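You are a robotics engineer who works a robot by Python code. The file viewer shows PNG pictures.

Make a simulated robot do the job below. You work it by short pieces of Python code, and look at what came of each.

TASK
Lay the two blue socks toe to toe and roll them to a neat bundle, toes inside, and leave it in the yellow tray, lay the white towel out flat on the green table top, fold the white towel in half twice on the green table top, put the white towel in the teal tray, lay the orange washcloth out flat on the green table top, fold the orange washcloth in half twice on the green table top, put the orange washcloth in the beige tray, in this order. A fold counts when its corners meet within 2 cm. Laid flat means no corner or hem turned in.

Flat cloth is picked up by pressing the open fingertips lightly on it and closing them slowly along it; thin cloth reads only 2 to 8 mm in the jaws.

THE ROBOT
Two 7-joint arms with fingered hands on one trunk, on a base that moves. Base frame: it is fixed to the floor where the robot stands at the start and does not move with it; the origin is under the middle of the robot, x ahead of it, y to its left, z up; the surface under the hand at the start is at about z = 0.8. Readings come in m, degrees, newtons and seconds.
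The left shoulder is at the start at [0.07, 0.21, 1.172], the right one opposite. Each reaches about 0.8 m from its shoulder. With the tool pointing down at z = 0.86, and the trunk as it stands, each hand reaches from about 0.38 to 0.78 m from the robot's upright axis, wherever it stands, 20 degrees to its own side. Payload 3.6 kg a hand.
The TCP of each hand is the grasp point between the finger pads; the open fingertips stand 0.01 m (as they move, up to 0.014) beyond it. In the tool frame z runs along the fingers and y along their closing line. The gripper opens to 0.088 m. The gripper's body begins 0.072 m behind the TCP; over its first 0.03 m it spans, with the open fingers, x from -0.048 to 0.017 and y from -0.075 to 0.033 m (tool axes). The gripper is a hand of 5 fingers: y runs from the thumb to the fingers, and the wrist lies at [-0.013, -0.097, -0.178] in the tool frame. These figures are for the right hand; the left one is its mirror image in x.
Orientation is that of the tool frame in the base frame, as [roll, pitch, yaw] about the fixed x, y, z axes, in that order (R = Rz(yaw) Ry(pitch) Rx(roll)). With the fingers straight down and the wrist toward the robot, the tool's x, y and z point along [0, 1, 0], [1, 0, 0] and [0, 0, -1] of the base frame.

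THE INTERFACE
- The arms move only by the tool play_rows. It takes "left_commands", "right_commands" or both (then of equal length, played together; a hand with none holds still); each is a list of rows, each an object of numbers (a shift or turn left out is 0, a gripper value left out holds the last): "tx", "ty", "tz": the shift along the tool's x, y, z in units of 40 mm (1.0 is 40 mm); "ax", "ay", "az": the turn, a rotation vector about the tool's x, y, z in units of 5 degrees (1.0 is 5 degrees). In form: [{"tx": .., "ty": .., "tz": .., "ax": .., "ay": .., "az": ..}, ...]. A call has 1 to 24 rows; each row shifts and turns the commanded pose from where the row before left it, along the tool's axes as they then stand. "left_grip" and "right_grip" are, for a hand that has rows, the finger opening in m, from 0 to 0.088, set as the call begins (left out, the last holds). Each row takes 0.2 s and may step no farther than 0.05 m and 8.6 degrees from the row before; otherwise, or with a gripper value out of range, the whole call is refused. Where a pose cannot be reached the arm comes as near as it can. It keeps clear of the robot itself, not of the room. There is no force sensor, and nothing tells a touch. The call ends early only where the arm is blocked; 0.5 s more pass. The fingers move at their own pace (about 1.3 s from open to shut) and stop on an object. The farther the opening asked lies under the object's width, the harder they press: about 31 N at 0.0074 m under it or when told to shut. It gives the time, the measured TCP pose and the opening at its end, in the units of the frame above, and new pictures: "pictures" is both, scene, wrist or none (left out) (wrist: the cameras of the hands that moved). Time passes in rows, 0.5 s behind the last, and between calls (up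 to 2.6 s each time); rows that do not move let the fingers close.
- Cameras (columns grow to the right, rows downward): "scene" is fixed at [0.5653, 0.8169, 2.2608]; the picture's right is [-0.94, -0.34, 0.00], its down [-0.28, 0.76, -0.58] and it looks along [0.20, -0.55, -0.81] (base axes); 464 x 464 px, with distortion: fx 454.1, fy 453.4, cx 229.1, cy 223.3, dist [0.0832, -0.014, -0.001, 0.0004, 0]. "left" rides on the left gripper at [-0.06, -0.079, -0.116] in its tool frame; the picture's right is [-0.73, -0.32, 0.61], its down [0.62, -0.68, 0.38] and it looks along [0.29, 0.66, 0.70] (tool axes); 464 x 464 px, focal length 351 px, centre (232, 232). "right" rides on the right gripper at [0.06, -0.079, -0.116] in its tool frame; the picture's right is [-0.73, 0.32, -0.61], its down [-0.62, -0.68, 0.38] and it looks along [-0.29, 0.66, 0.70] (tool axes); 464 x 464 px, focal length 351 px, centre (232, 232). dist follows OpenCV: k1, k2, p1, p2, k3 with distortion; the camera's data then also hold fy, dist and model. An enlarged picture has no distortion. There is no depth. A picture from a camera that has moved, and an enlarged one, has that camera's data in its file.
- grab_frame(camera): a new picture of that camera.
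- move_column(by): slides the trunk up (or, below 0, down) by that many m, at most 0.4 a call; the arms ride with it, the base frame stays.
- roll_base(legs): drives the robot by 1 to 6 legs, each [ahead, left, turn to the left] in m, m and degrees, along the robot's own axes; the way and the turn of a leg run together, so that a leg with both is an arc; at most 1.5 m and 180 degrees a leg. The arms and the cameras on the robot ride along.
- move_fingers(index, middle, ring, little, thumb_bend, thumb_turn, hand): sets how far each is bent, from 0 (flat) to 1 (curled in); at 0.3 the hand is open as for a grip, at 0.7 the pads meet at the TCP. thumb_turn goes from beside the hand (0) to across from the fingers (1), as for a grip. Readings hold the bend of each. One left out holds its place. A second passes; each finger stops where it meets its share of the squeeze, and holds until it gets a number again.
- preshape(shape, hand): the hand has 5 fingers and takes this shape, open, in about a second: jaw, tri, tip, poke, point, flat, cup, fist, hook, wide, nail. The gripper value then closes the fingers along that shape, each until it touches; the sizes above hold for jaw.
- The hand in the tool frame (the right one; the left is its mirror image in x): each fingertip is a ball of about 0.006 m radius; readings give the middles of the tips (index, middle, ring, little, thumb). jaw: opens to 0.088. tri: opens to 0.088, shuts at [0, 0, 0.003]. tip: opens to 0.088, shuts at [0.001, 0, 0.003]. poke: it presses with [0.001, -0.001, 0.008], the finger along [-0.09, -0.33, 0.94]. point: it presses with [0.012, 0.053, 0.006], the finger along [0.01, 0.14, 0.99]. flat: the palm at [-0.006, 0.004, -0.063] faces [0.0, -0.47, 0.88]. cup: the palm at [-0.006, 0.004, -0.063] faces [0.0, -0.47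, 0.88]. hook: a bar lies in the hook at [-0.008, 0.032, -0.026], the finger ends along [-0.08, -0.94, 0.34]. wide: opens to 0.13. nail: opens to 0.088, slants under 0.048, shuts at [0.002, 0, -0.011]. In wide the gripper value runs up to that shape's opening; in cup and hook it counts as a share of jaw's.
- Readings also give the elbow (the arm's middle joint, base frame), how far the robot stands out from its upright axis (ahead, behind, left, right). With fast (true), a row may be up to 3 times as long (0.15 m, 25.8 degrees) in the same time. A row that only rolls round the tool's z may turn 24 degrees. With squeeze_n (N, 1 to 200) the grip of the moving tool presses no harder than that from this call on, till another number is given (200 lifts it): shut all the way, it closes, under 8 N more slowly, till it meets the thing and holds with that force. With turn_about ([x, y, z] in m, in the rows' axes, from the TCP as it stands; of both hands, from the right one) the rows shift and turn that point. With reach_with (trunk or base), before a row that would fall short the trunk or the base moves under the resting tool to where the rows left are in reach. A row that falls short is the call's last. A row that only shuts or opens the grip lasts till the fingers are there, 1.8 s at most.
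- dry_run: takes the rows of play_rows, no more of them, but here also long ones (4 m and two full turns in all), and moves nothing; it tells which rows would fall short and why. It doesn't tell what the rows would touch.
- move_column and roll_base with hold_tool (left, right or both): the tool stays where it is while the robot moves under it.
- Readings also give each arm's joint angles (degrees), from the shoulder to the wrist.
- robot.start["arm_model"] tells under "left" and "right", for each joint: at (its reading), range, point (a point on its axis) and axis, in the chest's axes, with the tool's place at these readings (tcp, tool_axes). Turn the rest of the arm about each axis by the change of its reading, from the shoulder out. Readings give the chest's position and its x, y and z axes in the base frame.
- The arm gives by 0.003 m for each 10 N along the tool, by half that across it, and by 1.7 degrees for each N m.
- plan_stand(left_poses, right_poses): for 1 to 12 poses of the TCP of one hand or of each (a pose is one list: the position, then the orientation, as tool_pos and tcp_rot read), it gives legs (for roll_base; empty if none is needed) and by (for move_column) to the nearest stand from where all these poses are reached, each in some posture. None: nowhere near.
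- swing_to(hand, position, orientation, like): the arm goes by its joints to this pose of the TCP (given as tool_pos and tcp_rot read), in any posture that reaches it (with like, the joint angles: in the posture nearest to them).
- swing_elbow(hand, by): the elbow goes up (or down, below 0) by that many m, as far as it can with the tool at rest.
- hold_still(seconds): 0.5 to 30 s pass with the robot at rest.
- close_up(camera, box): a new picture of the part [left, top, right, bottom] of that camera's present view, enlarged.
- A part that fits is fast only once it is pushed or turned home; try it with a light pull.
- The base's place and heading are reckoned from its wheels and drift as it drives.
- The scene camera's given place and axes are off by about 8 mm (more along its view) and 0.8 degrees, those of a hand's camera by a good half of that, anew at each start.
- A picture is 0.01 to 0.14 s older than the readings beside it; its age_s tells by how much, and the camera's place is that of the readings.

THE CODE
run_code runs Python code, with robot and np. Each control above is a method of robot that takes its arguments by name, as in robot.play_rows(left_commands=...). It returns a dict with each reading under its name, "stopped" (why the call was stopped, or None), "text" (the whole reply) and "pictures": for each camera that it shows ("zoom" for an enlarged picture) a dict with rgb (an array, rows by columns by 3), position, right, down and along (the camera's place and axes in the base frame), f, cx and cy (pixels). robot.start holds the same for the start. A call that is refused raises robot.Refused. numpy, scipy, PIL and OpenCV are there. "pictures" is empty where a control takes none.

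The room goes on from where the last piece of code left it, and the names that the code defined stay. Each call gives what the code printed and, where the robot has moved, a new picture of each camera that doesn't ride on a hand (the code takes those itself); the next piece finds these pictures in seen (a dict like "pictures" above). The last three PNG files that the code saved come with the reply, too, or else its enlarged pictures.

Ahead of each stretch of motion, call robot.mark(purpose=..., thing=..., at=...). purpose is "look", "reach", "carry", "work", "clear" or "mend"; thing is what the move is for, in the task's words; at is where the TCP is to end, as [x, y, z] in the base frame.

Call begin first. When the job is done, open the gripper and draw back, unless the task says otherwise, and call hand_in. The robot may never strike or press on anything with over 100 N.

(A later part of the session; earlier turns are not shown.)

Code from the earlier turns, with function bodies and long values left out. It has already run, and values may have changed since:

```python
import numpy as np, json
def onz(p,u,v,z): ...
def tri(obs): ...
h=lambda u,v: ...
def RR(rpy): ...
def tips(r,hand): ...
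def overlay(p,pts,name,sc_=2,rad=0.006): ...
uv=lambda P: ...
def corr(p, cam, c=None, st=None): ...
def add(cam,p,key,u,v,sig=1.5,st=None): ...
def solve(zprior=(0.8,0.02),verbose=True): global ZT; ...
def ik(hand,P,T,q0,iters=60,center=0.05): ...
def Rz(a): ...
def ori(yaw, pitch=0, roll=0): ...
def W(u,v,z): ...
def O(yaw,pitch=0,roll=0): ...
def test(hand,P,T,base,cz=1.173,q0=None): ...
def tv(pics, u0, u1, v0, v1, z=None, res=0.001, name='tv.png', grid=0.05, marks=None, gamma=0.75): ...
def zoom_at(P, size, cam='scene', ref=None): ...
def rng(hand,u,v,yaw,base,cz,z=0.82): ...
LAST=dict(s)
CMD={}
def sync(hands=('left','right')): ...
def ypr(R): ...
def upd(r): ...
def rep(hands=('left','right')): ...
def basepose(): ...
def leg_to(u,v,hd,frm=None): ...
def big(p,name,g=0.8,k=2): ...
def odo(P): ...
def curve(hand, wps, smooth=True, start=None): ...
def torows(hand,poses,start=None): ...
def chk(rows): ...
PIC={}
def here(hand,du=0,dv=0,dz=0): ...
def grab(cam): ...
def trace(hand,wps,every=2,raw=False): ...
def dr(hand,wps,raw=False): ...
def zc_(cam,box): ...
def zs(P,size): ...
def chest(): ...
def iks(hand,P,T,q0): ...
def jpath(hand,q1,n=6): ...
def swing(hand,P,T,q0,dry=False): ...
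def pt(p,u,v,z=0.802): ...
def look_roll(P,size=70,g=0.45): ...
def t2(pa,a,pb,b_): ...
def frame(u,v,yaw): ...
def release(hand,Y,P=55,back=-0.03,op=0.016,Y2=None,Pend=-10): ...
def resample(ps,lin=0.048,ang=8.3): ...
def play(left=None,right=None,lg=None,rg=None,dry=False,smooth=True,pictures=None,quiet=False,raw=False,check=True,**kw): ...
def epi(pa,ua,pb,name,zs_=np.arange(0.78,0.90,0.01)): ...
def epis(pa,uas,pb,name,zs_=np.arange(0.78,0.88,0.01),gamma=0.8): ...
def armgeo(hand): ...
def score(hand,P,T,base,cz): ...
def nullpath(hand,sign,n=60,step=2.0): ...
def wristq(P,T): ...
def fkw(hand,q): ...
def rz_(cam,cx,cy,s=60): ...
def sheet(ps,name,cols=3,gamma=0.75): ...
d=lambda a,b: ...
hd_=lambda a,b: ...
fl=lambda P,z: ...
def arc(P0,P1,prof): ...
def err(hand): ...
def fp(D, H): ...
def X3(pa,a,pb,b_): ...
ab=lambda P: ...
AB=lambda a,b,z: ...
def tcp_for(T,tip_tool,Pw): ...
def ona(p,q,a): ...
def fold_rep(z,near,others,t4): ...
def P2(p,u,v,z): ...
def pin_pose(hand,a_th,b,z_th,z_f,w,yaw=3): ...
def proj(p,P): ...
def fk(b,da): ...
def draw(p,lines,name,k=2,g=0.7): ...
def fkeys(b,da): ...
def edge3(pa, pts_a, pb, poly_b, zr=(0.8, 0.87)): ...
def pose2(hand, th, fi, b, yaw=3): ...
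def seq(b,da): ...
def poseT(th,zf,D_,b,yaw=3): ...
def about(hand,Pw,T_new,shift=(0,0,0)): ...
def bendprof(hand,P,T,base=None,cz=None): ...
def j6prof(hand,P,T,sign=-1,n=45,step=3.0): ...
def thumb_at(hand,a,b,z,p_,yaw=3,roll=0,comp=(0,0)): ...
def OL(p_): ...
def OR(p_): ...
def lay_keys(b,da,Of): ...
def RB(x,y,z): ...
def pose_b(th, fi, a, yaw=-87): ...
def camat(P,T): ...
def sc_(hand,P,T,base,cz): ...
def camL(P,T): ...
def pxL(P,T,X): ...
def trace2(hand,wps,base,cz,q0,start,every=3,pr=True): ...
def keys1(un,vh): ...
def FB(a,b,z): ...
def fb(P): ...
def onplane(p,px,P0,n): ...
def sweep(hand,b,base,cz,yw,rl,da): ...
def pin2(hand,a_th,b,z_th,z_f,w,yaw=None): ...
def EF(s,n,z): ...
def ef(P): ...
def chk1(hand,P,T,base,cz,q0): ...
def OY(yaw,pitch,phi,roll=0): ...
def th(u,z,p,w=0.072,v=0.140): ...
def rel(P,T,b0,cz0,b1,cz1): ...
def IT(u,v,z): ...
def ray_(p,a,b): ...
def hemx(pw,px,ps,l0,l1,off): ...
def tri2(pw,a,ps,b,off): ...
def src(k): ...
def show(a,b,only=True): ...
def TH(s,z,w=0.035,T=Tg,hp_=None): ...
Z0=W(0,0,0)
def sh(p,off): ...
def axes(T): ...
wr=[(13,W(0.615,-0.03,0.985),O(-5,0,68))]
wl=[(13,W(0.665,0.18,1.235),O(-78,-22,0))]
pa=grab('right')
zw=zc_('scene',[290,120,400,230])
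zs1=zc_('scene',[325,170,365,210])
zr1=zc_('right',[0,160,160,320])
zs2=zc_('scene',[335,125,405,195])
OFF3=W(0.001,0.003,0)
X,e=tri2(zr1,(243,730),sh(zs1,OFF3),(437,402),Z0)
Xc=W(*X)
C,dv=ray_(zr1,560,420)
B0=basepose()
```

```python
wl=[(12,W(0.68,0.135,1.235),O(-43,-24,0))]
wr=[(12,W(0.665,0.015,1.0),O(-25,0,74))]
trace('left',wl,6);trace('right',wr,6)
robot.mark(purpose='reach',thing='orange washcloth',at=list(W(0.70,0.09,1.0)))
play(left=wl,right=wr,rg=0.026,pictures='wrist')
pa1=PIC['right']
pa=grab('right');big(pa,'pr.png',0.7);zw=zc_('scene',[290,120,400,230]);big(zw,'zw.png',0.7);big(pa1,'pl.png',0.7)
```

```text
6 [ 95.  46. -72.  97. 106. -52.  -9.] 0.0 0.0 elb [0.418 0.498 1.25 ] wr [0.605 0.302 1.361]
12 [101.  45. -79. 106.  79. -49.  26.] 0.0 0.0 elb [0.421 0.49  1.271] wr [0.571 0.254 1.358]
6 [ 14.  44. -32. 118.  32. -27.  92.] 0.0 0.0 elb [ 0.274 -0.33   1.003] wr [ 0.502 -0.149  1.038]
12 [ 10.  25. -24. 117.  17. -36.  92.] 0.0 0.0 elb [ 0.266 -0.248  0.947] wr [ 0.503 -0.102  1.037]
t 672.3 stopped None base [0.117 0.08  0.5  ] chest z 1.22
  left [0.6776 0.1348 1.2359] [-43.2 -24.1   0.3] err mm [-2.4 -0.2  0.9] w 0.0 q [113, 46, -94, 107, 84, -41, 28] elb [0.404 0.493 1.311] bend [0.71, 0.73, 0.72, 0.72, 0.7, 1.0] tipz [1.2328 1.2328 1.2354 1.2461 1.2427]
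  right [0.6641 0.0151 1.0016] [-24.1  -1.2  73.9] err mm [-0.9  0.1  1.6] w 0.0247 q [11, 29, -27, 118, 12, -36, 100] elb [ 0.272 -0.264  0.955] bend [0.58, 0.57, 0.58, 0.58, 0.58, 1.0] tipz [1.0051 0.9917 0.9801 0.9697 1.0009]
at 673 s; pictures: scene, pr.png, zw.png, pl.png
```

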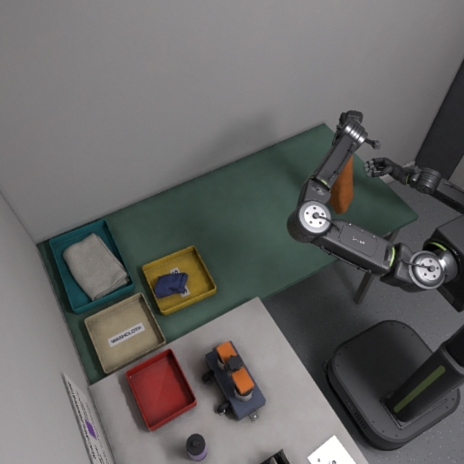

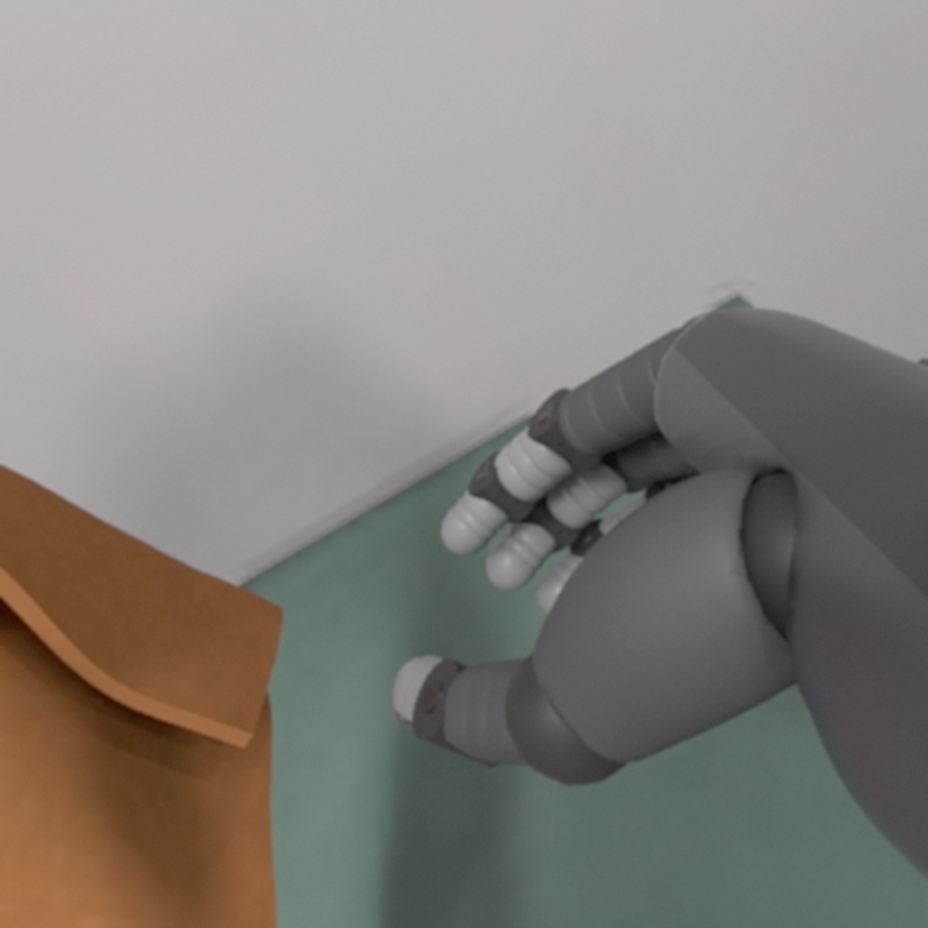

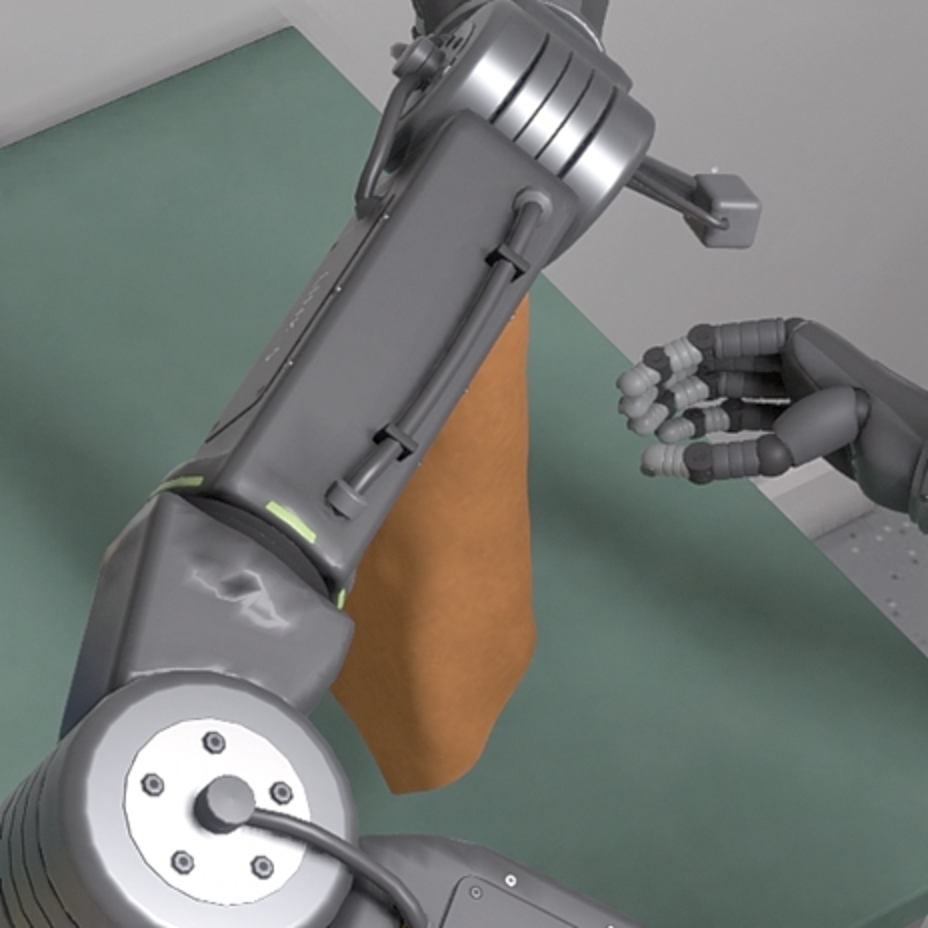

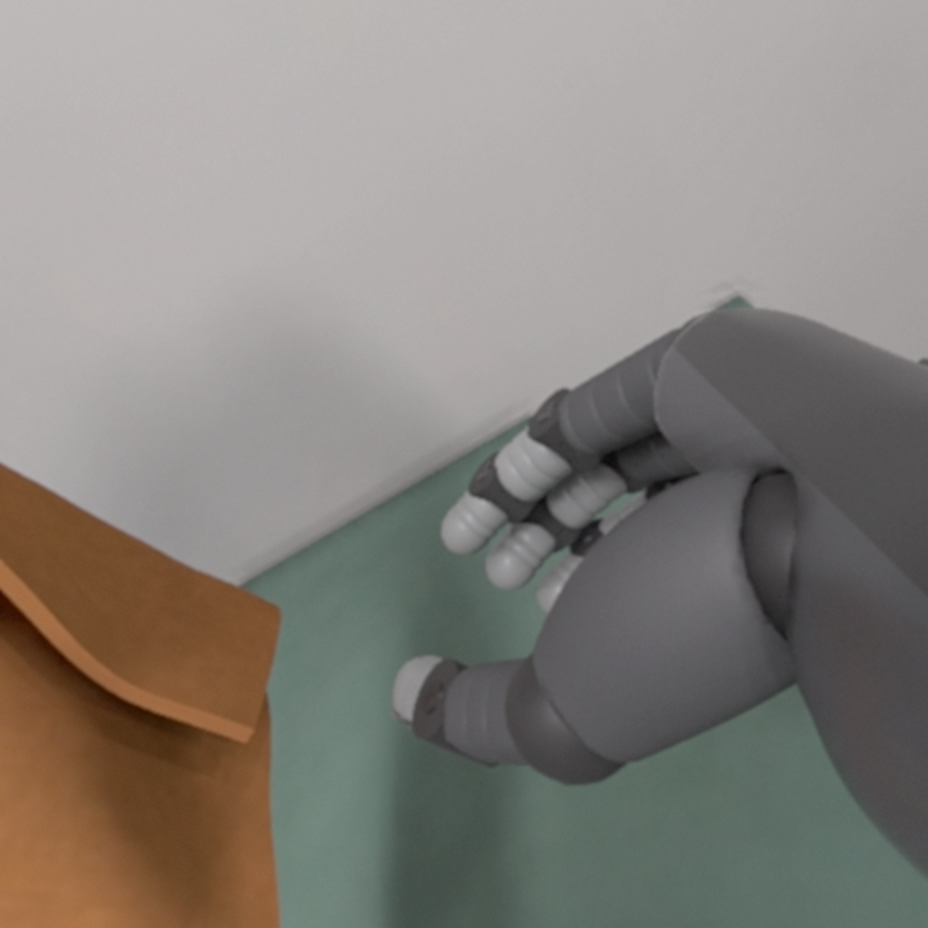

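```python
zl=zc_('left',[190,220,330,360]);big(zl,'pl.png',0.7)
print(np.array(LAST['left_fingertips']))
zr2=zc_('right',[0,240,200,440]);big(zr2,'zz.png',0.6)
C,dv=ray_(pa,249,740)
for t in np.arange(0.18,0.26,0.01):
    P=C+t*dv;print(round(t,2),uv(P),np.linalg.norm(P-tips(LAST,'left')[0]).round(4))
```

```text
[[-0.0068 -0.0007  0.003 ]
 [ 0.0088 -0.0052  0.0011]
 [ 0.0228 -0.0022 -0.0003]
 [ 0.0362 -0.0002 -0.0111]
 [ 0.001   0.0103 -0.0028]]
0.18 [0.662 0.075 0.996] 0.2427
0.19 [0.668 0.082 0.991] 0.2463
0.2 [0.674 0.088 0.986] 0.2502
0.21 [0.68  0.094 0.981] 0.2544
0.22 [0.686 0.1   0.976] 0.2589
0.23 [0.692 0.107 0.971] 0.2638
0.24 [0.698 0.113 0.966] 0.2689
0.25 [0.703 0.119 0.96 ] 0.2743
0.26 [0.709 0.125 0.955] 0.2799
at 676 s; pictures: pl.png, zz.png
```

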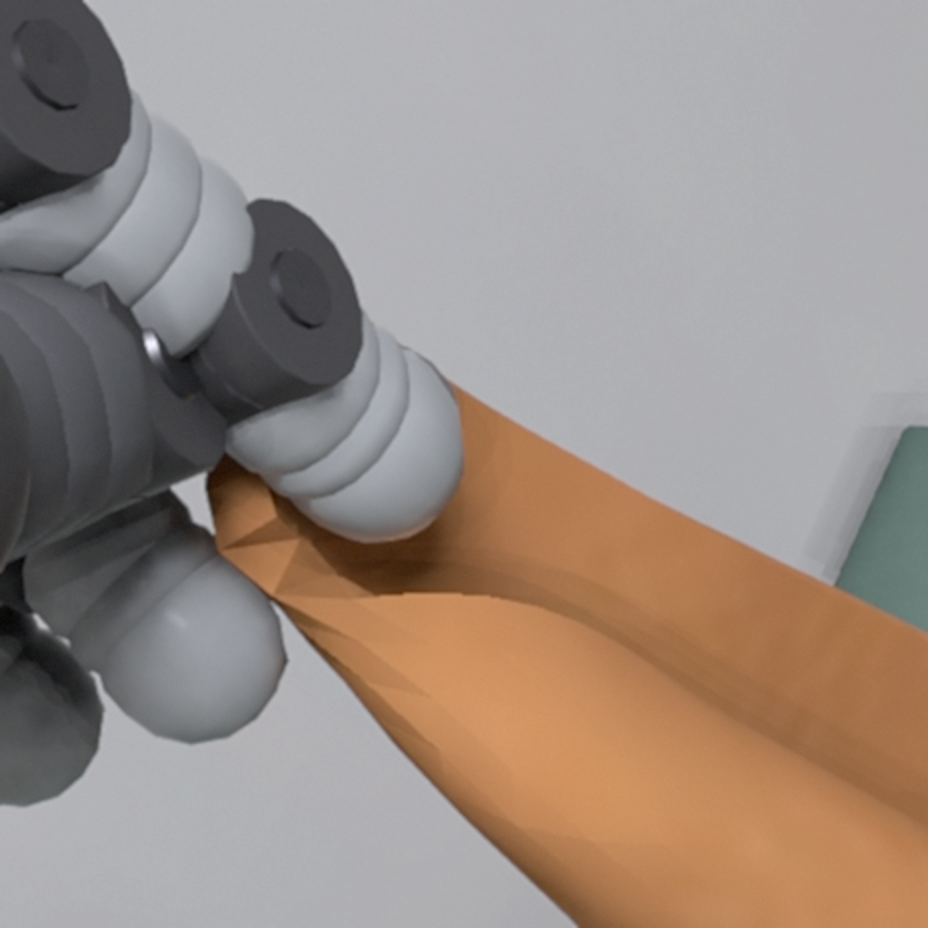

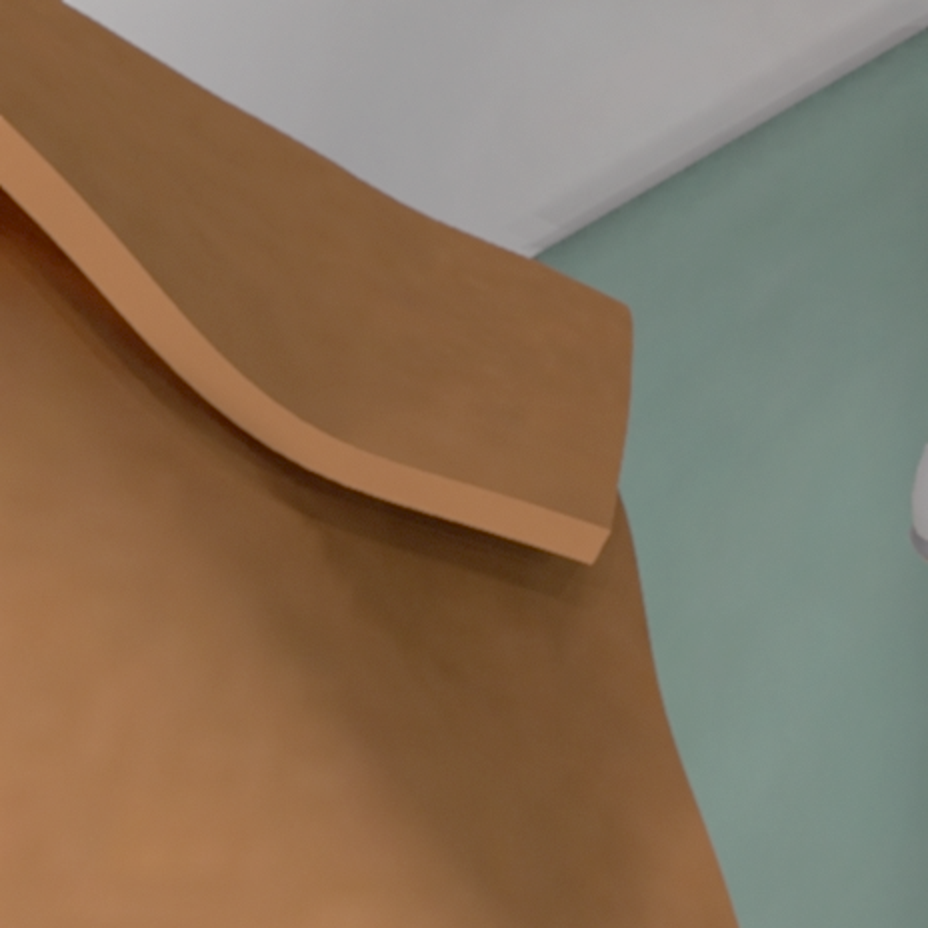

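```python
zs1=zc_('scene',[335,150,385,200])
C,dv=ray_(zr2,603,545)
draw(sh(zs1,OFF3),[([C+t*dv for t in np.arange(0.17,0.241,0.01)],'blue')],'z2.png')
for t in (0.18,0.19,0.2,0.21):
    P=C+t*dv;print(round(t,2),uv(P),np.linalg.norm(P-tips(LAST,'left')[0]).round(4))
print(axes(CMD['right'][1]))
```

```text
0.18 [0.667 0.072 0.998] 0.2422
0.19 [0.673 0.078 0.993] 0.2457
0.2 [0.679 0.084 0.987] 0.2496
0.21 [0.685 0.09  0.982] 0.2538
[array([0.12, 0.25, 0.96]), array([ 0.91, -0.42, -0.  ]), array([ 0.41,  0.87, -0.28])]
at 678 s; pictures: z2.png
```

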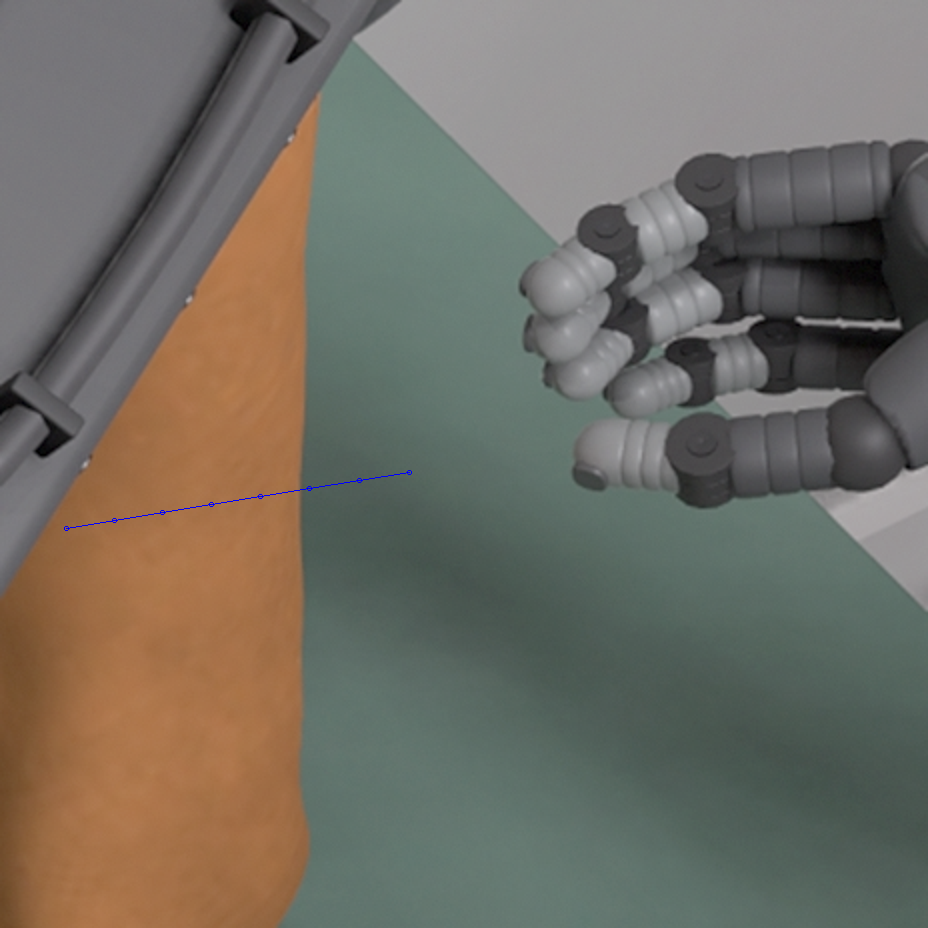

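```python
Tp=O(-28,0,78);print(axes(Tp))
thumb=lambda P,w=0.025,T=Tp: tcp_for(T,[0,-(w/2+0.0062),0.002],P)
play(right=[(5,thumb(W(0.659,0.078,1.003)),Tp)],pictures='wrist')
pb_=grab('right');big(pb_,'pr.png',0.7)
zr3=zc_('right',[100,230,300,430]);big(zr3,'zz.png',0.6)
zs1=zc_('scene',[335,150,385,200]);big(zs1,'z2.png',0.7)
```

```text
[array([0.1 , 0.18, 0.98]), array([ 0.88, -0.47,  0.  ]), array([ 0.46,  0.86, -0.21])]
t 680.8 stopped None base [0.117 0.08  0.5  ] chest z 1.219
  right [0.6737 0.0672 1.0043] [-27.1  -0.8  78. ] err mm [-0.9 -0.3  0.9] w 0.0247 q [11, 15, -29, 114, 1, -36, 100] elb [ 0.276 -0.195  0.928] bend [0.58, 0.57, 0.58, 0.58, 0.58, 1.0] tipz [1.0081 0.9945 0.9824 0.971  1.0038]
at 682 s; pictures: scene, pr.png, zz.png, z2.png
```

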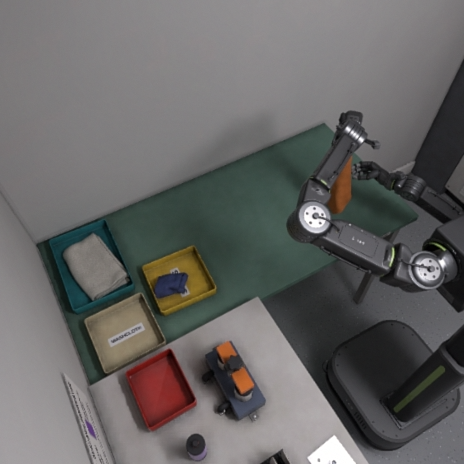

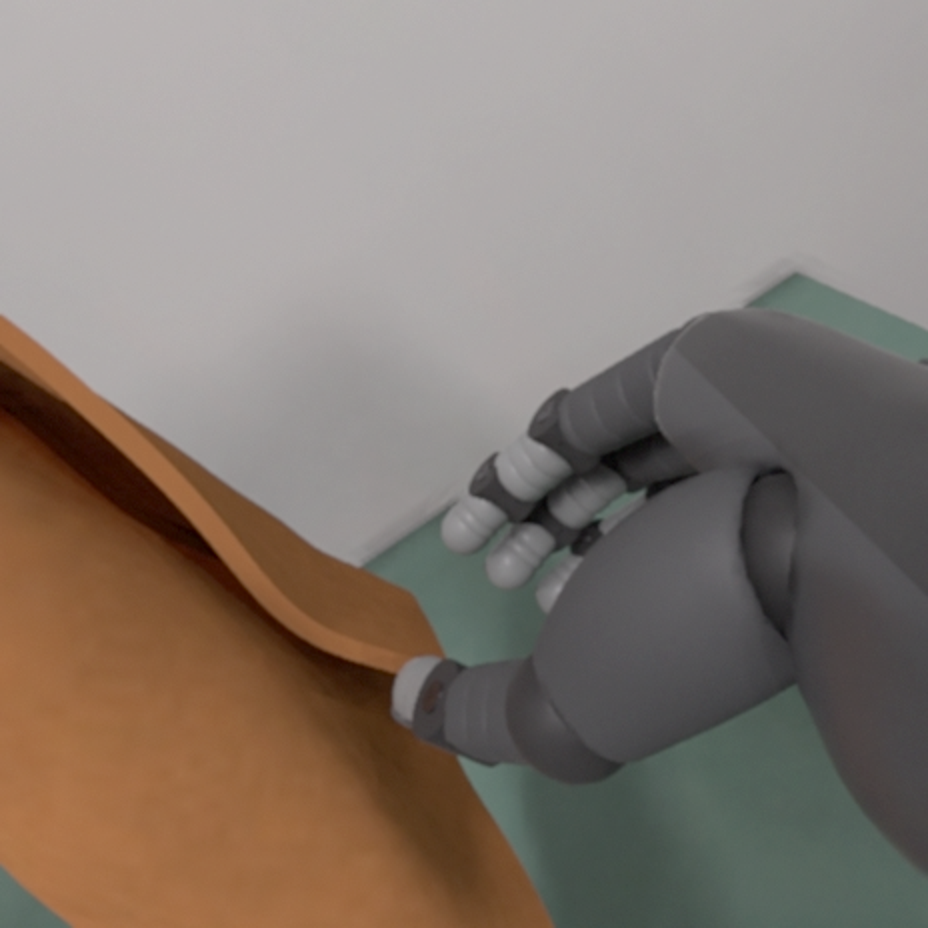

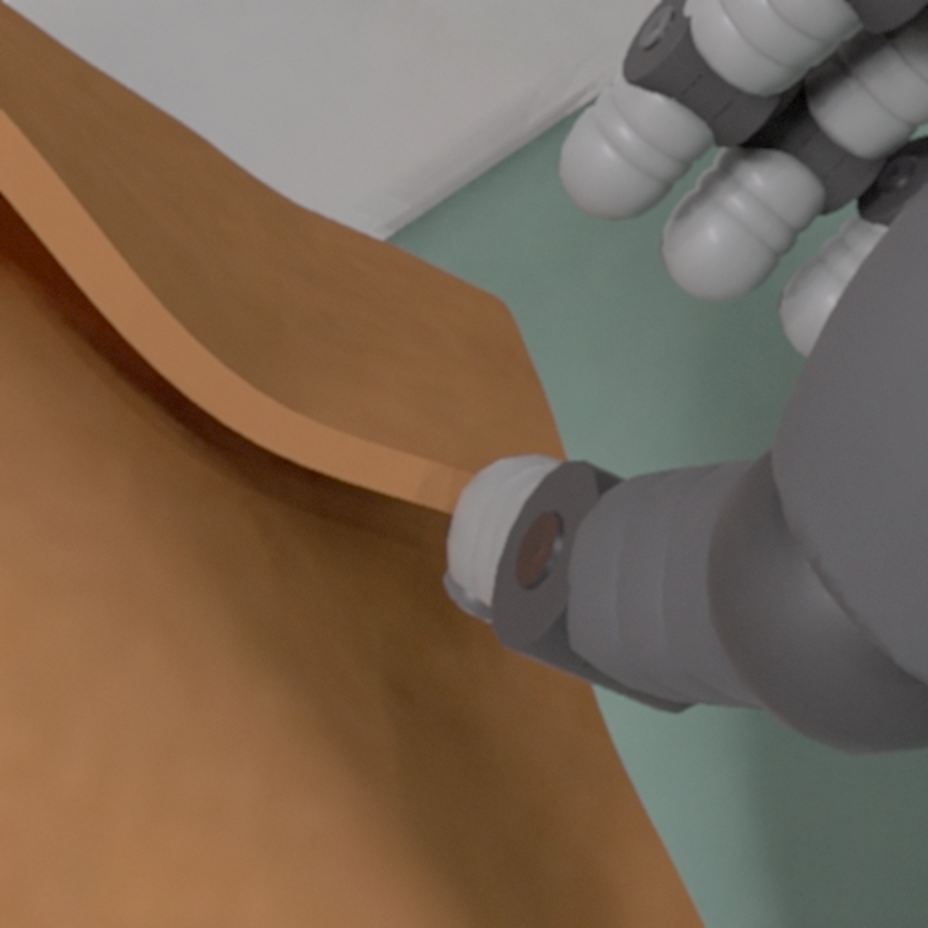

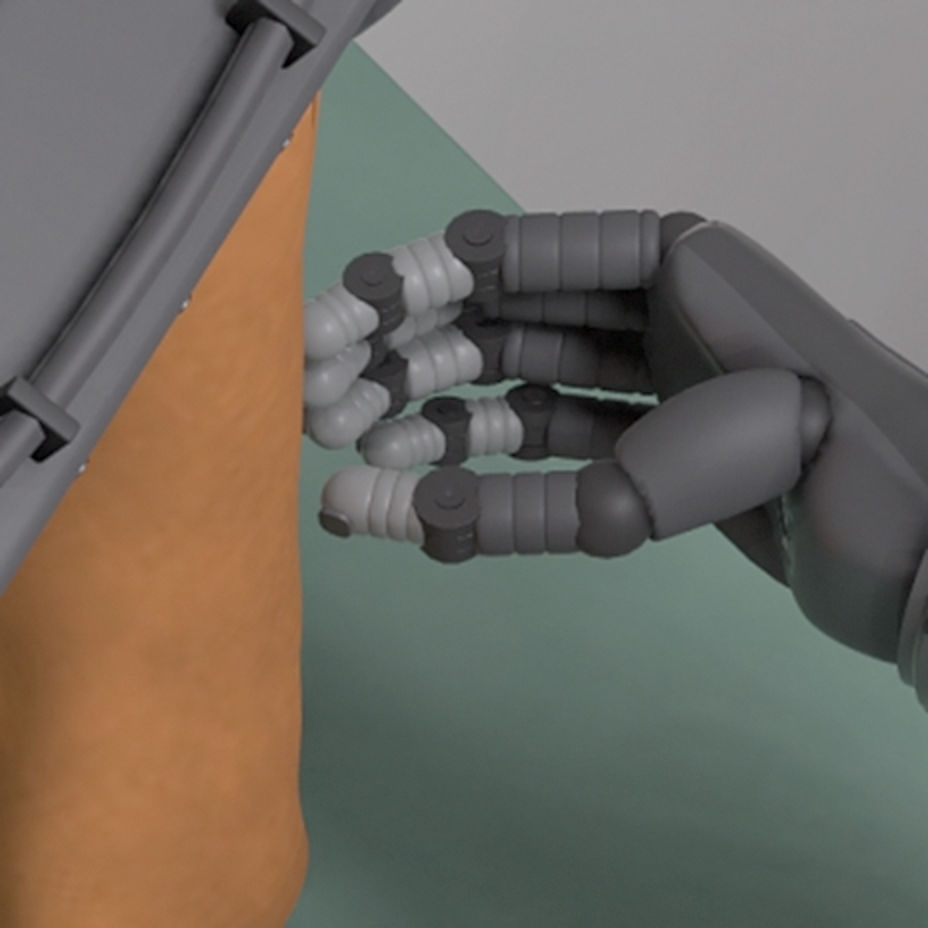

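```python
def edge_t(pa,pts,pb,poly,ts=np.arange(0.10,0.25,0.0005)):
    B=np.array([h(*q) for q in poly],float);out=[]
    for q in pts:
        C,dv=ray_(pa,*q);best=(9e9,None)
        for t in ts:
            X=C+t*dv;qq=proj(pb,X)[0]
            for i in range(len(B)-1):
                e_=B[i+1]-B[i];s=np.clip((qq-B[i])@e_/(e_@e_),0,1);dd=np.linalg.norm(B[i]+s*e_-qq)
                if dd<best[0]:best=(dd,X,t)
        out.append(best)
    return out
for dd,X,t in edge_t(zr3,[(50,205),(150,320),(250,410),(350,460),(450,490)],zr2,[(0,155),(100,265),(200,375),(300,450),(400,490),(500,520),(600,547)]):print(uv(X),round(dd,1),round(t,3))
print(tri2(zr3,(505,300),zr2,(630,305),Z0))
print(uv(tips(LAST,'right')[4]))
zr4=zc_('right',[100,230,300,430]);print(np.abs(zr4['rgb'].astype(int)-zr3['rgb']).mean());big(zr4,'zz.png',0.6)
```

```text
[0.684 0.102 1.043] 0.1 0.157
[0.681 0.103 1.029] 0.0 0.16
[0.683 0.104 1.015] 0.2 0.167
[0.686 0.103 1.001] 0.2 0.175
[0.686 0.098 0.991] 0.0 0.178
(array([0.735, 0.101, 0.979]), np.float64(0.0018))
[0.657 0.08  1.004]
5.88012627576298
at 682 s; pictures: zz.png
```

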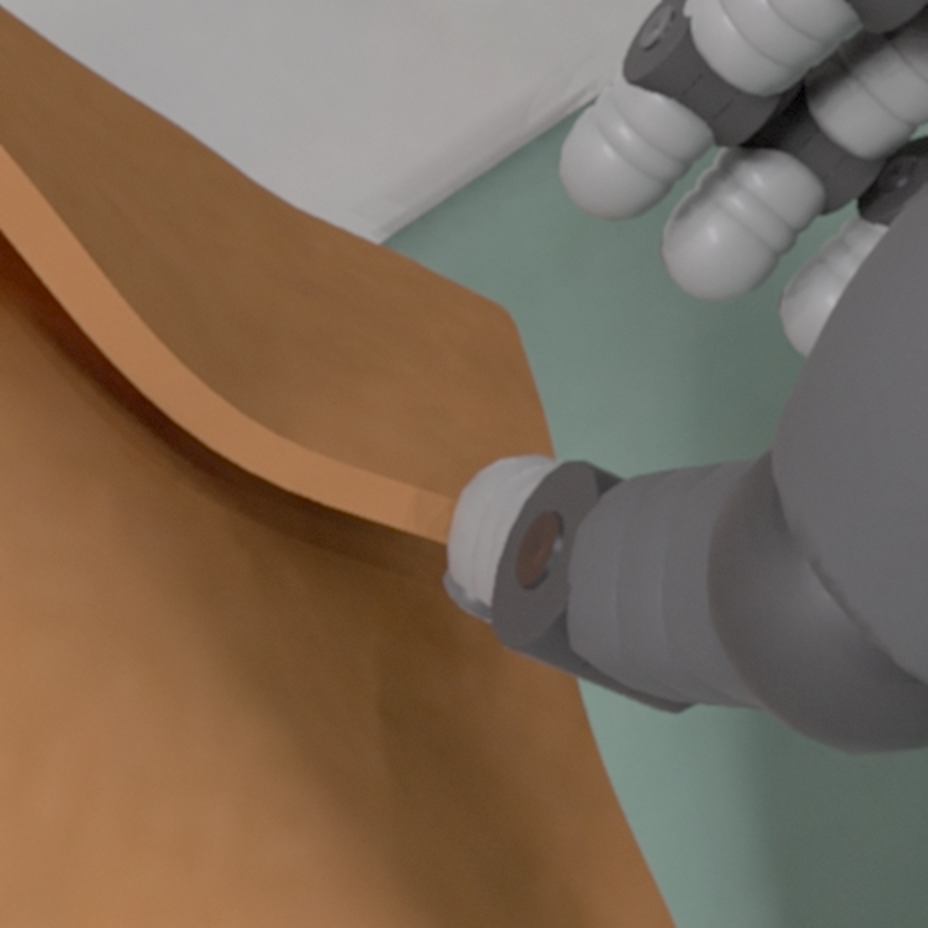

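```python
Tp=O(-44,0,82)
wr=[(5,thumb(W(0.670,0.101,0.992),T=Tp),Tp),(4,thumb(W(0.690,0.1075,0.992),T=Tp),Tp)]
trace('right',wr,3)
play(right=wr,pictures='wrist')
pb_=grab('right');big(pb_,'pr.png',0.7)
zr4=zc_('right',[130,230,330,430]);big(zr4,'zz.png',0.6)
zs1=zc_('scene',[325,150,375,200]);big(zs1,'z2.png',0.7)
```

```text
3 [  5.   2. -25. 111. -18. -34. 104.] 0.0 0.0 elb [ 0.246 -0.125  0.916] wr [ 4.930e-01 -1.000e-03  1.012e+00]
6 [  5.  -3. -27. 108. -34. -34. 116.] 0.0 0.0 elb [ 0.243 -0.099  0.917] wr [0.492 0.028 1.005]
9 [  9.  -2. -28. 104. -35. -35. 119.] 0.0 0.0 elb [ 0.263 -0.102  0.921] wr [0.509 0.032 1.005]
t 684.4 stopped None base [0.117 0.08  0.5  ] chest z 1.2188
  right [0.7012 0.094  0.9919] [-42.1  -1.8  81.8] err mm [-0.9  0.9 -0.4] w 0.0247 q [11, 2, -32, 104, -37, -38, 126] elb [ 0.272 -0.123  0.919] bend [0.58, 0.58, 0.58, 0.58, 0.58, 1.0] tipz [0.996  0.9823 0.9699 0.9575 0.9916]
at 685 s; pictures: scene, pr.png, zz.png, z2.png
```

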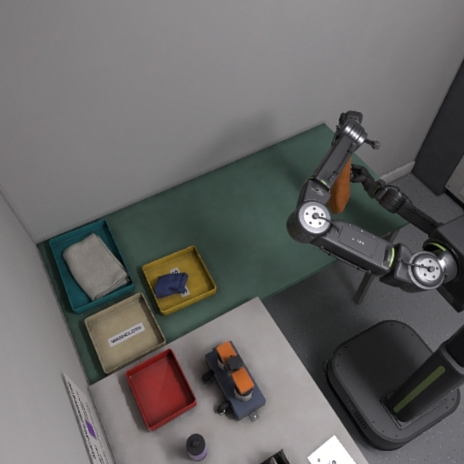

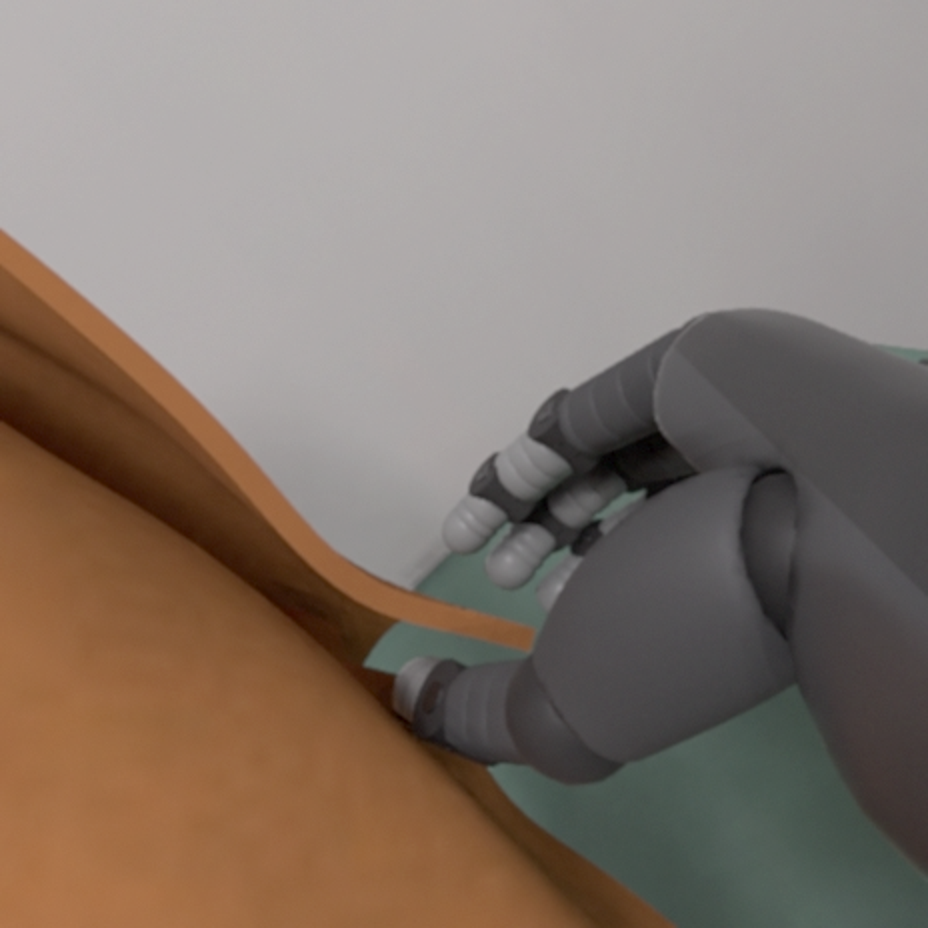

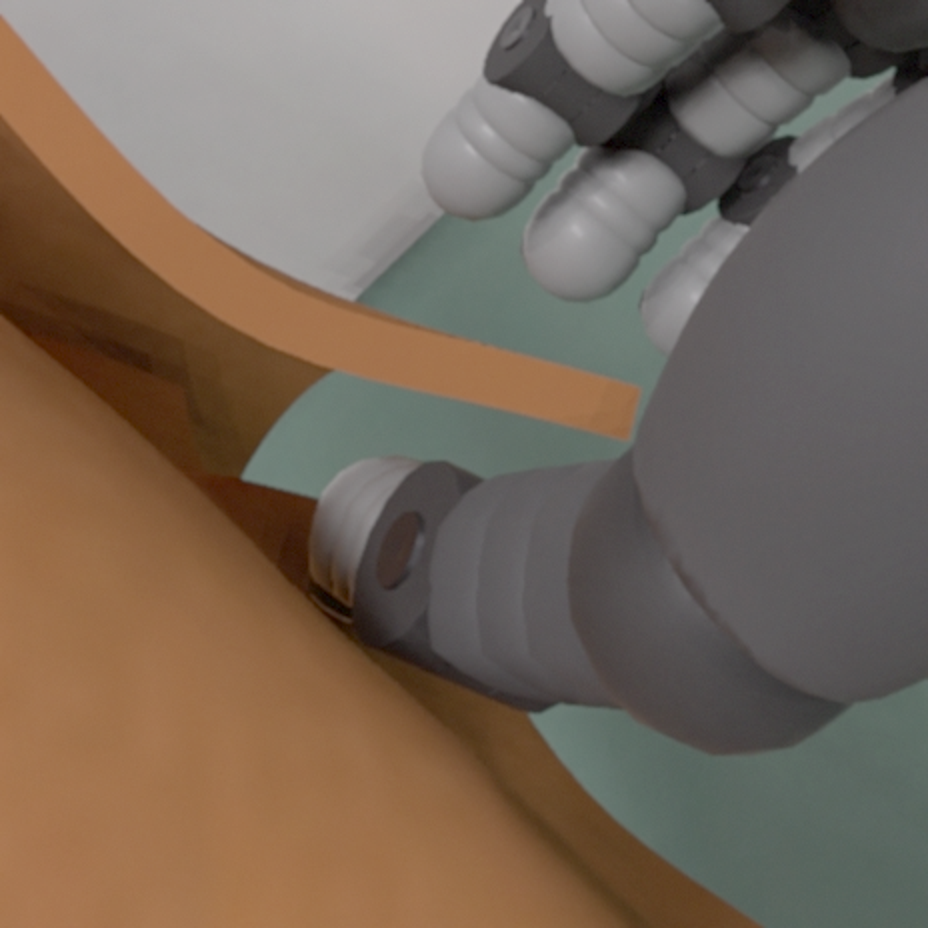

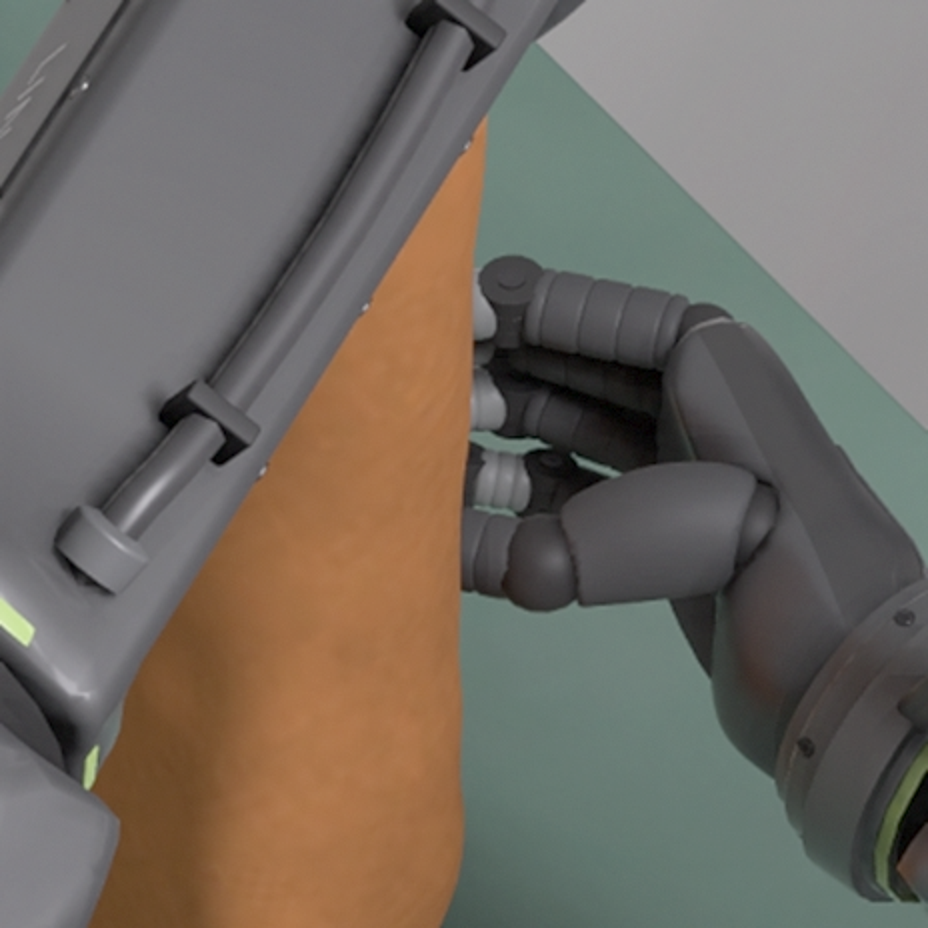

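```python
X,e=tri2(zr4,(636,412),zr2,(603,547),Z0);print(X,e)
for dd,X_,t in edge_t(zr4,[(60,130),(200,265),(330,340),(480,378)],zr3,[(0,150),(50,205),(150,320),(250,410),(350,460),(450,490),(560,520)]):print(uv(X_),round(dd,1),round(t,3))
for dd,X_,t in edge_t(zr4,[(60,130),(200,265),(330,340),(480,378)],zr2,[(0,155),(100,265),(200,375),(300,450),(400,490),(500,520),(600,547)]):print(uv(X_),round(dd,1),round(t,3))
Tm=RR(LAST['right_tcp_rot']);Pm=np.array(LAST['right_tool_pos'])
print('corner in tool',Tm.T@(W(*X)-Pm))
zr5=zc_('right',[130,230,330,430]);big(zr5,'zz.png',0.6)
```

```text
[0.678 0.083 0.988] 0.0012
[0.671 0.095 1.04 ] 0.4 0.106
[0.67  0.095 1.027] 0.0 0.109
[0.67  0.093 1.017] 0.4 0.112
[0.668 0.088 1.007] 0.0 0.115
[0.677 0.096 1.038] 0.0 0.112
[0.676 0.097 1.025] 0.1 0.115
[0.676 0.094 1.014] 0.2 0.119
[0.676 0.089 1.003] 0.5 0.123
corner in tool [-0.00724685 -0.00910298 -0.02324335]
at 685 s; pictures: zz.png
```

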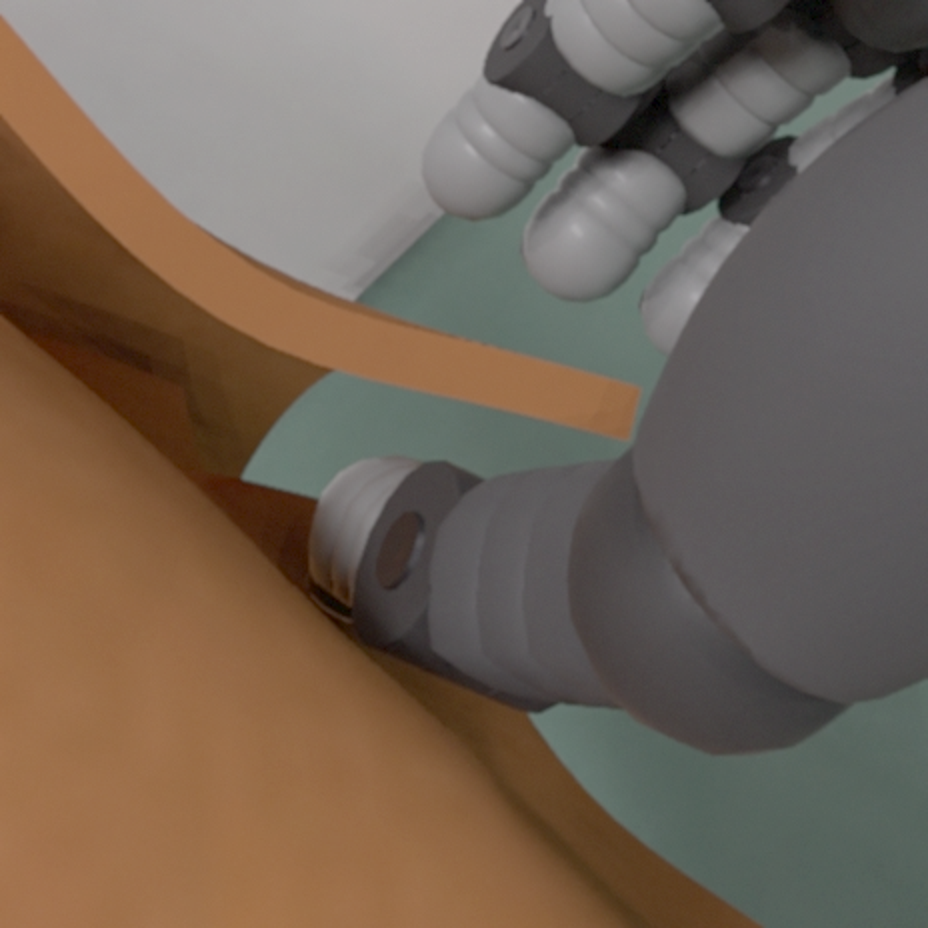

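```python
P=W(0.698,0.0915,1.0005)
play(right=[(2,P,Tp)],quiet=True)
play(right=[(4,P,Tp)],rg=0.0,squeeze_n=12,pictures='wrist')
print(np.array(LAST['right_fingertips']),np.array(LAST['left_fingertips']))
zr5=zc_('right',[130,200,330,400]);big(zr5,'zz.png',0.6)
zl=zc_('left',[190,220,330,360]);big(zl,'pl.png',0.7)
```

```text
t 687.1 stopped None base [0.117 0.08  0.5  ] chest z 1.2193
  right [0.6973 0.0917 0.9998] [-42.1  -1.8  81.8] err mm [-0.7  0.2 -0.7] w 0.0 q [12, 5, -35, 106, -36, -42, 128] elb [ 0.276 -0.136  0.923] bend [0.69, 0.71, 0.72, 0.72, 0.7, 1.0] tipz [1.004  0.9889 0.9761 0.9661 0.9985]
[[ 0.0048  0.0027  0.0038]
 [-0.0102  0.0009  0.0059]
 [-0.0237 -0.001   0.0016]
 [-0.0354 -0.0002 -0.0095]
 [-0.0008 -0.0088  0.0036]] [[-0.0068 -0.0007  0.003 ]
 [ 0.0088 -0.0052  0.0011]
 [ 0.0228 -0.0022 -0.0003]
 [ 0.0362 -0.0002 -0.0111]
 [ 0.001   0.0103 -0.0028]]
at 688 s; pictures: scene, zz.png, pl.png
```

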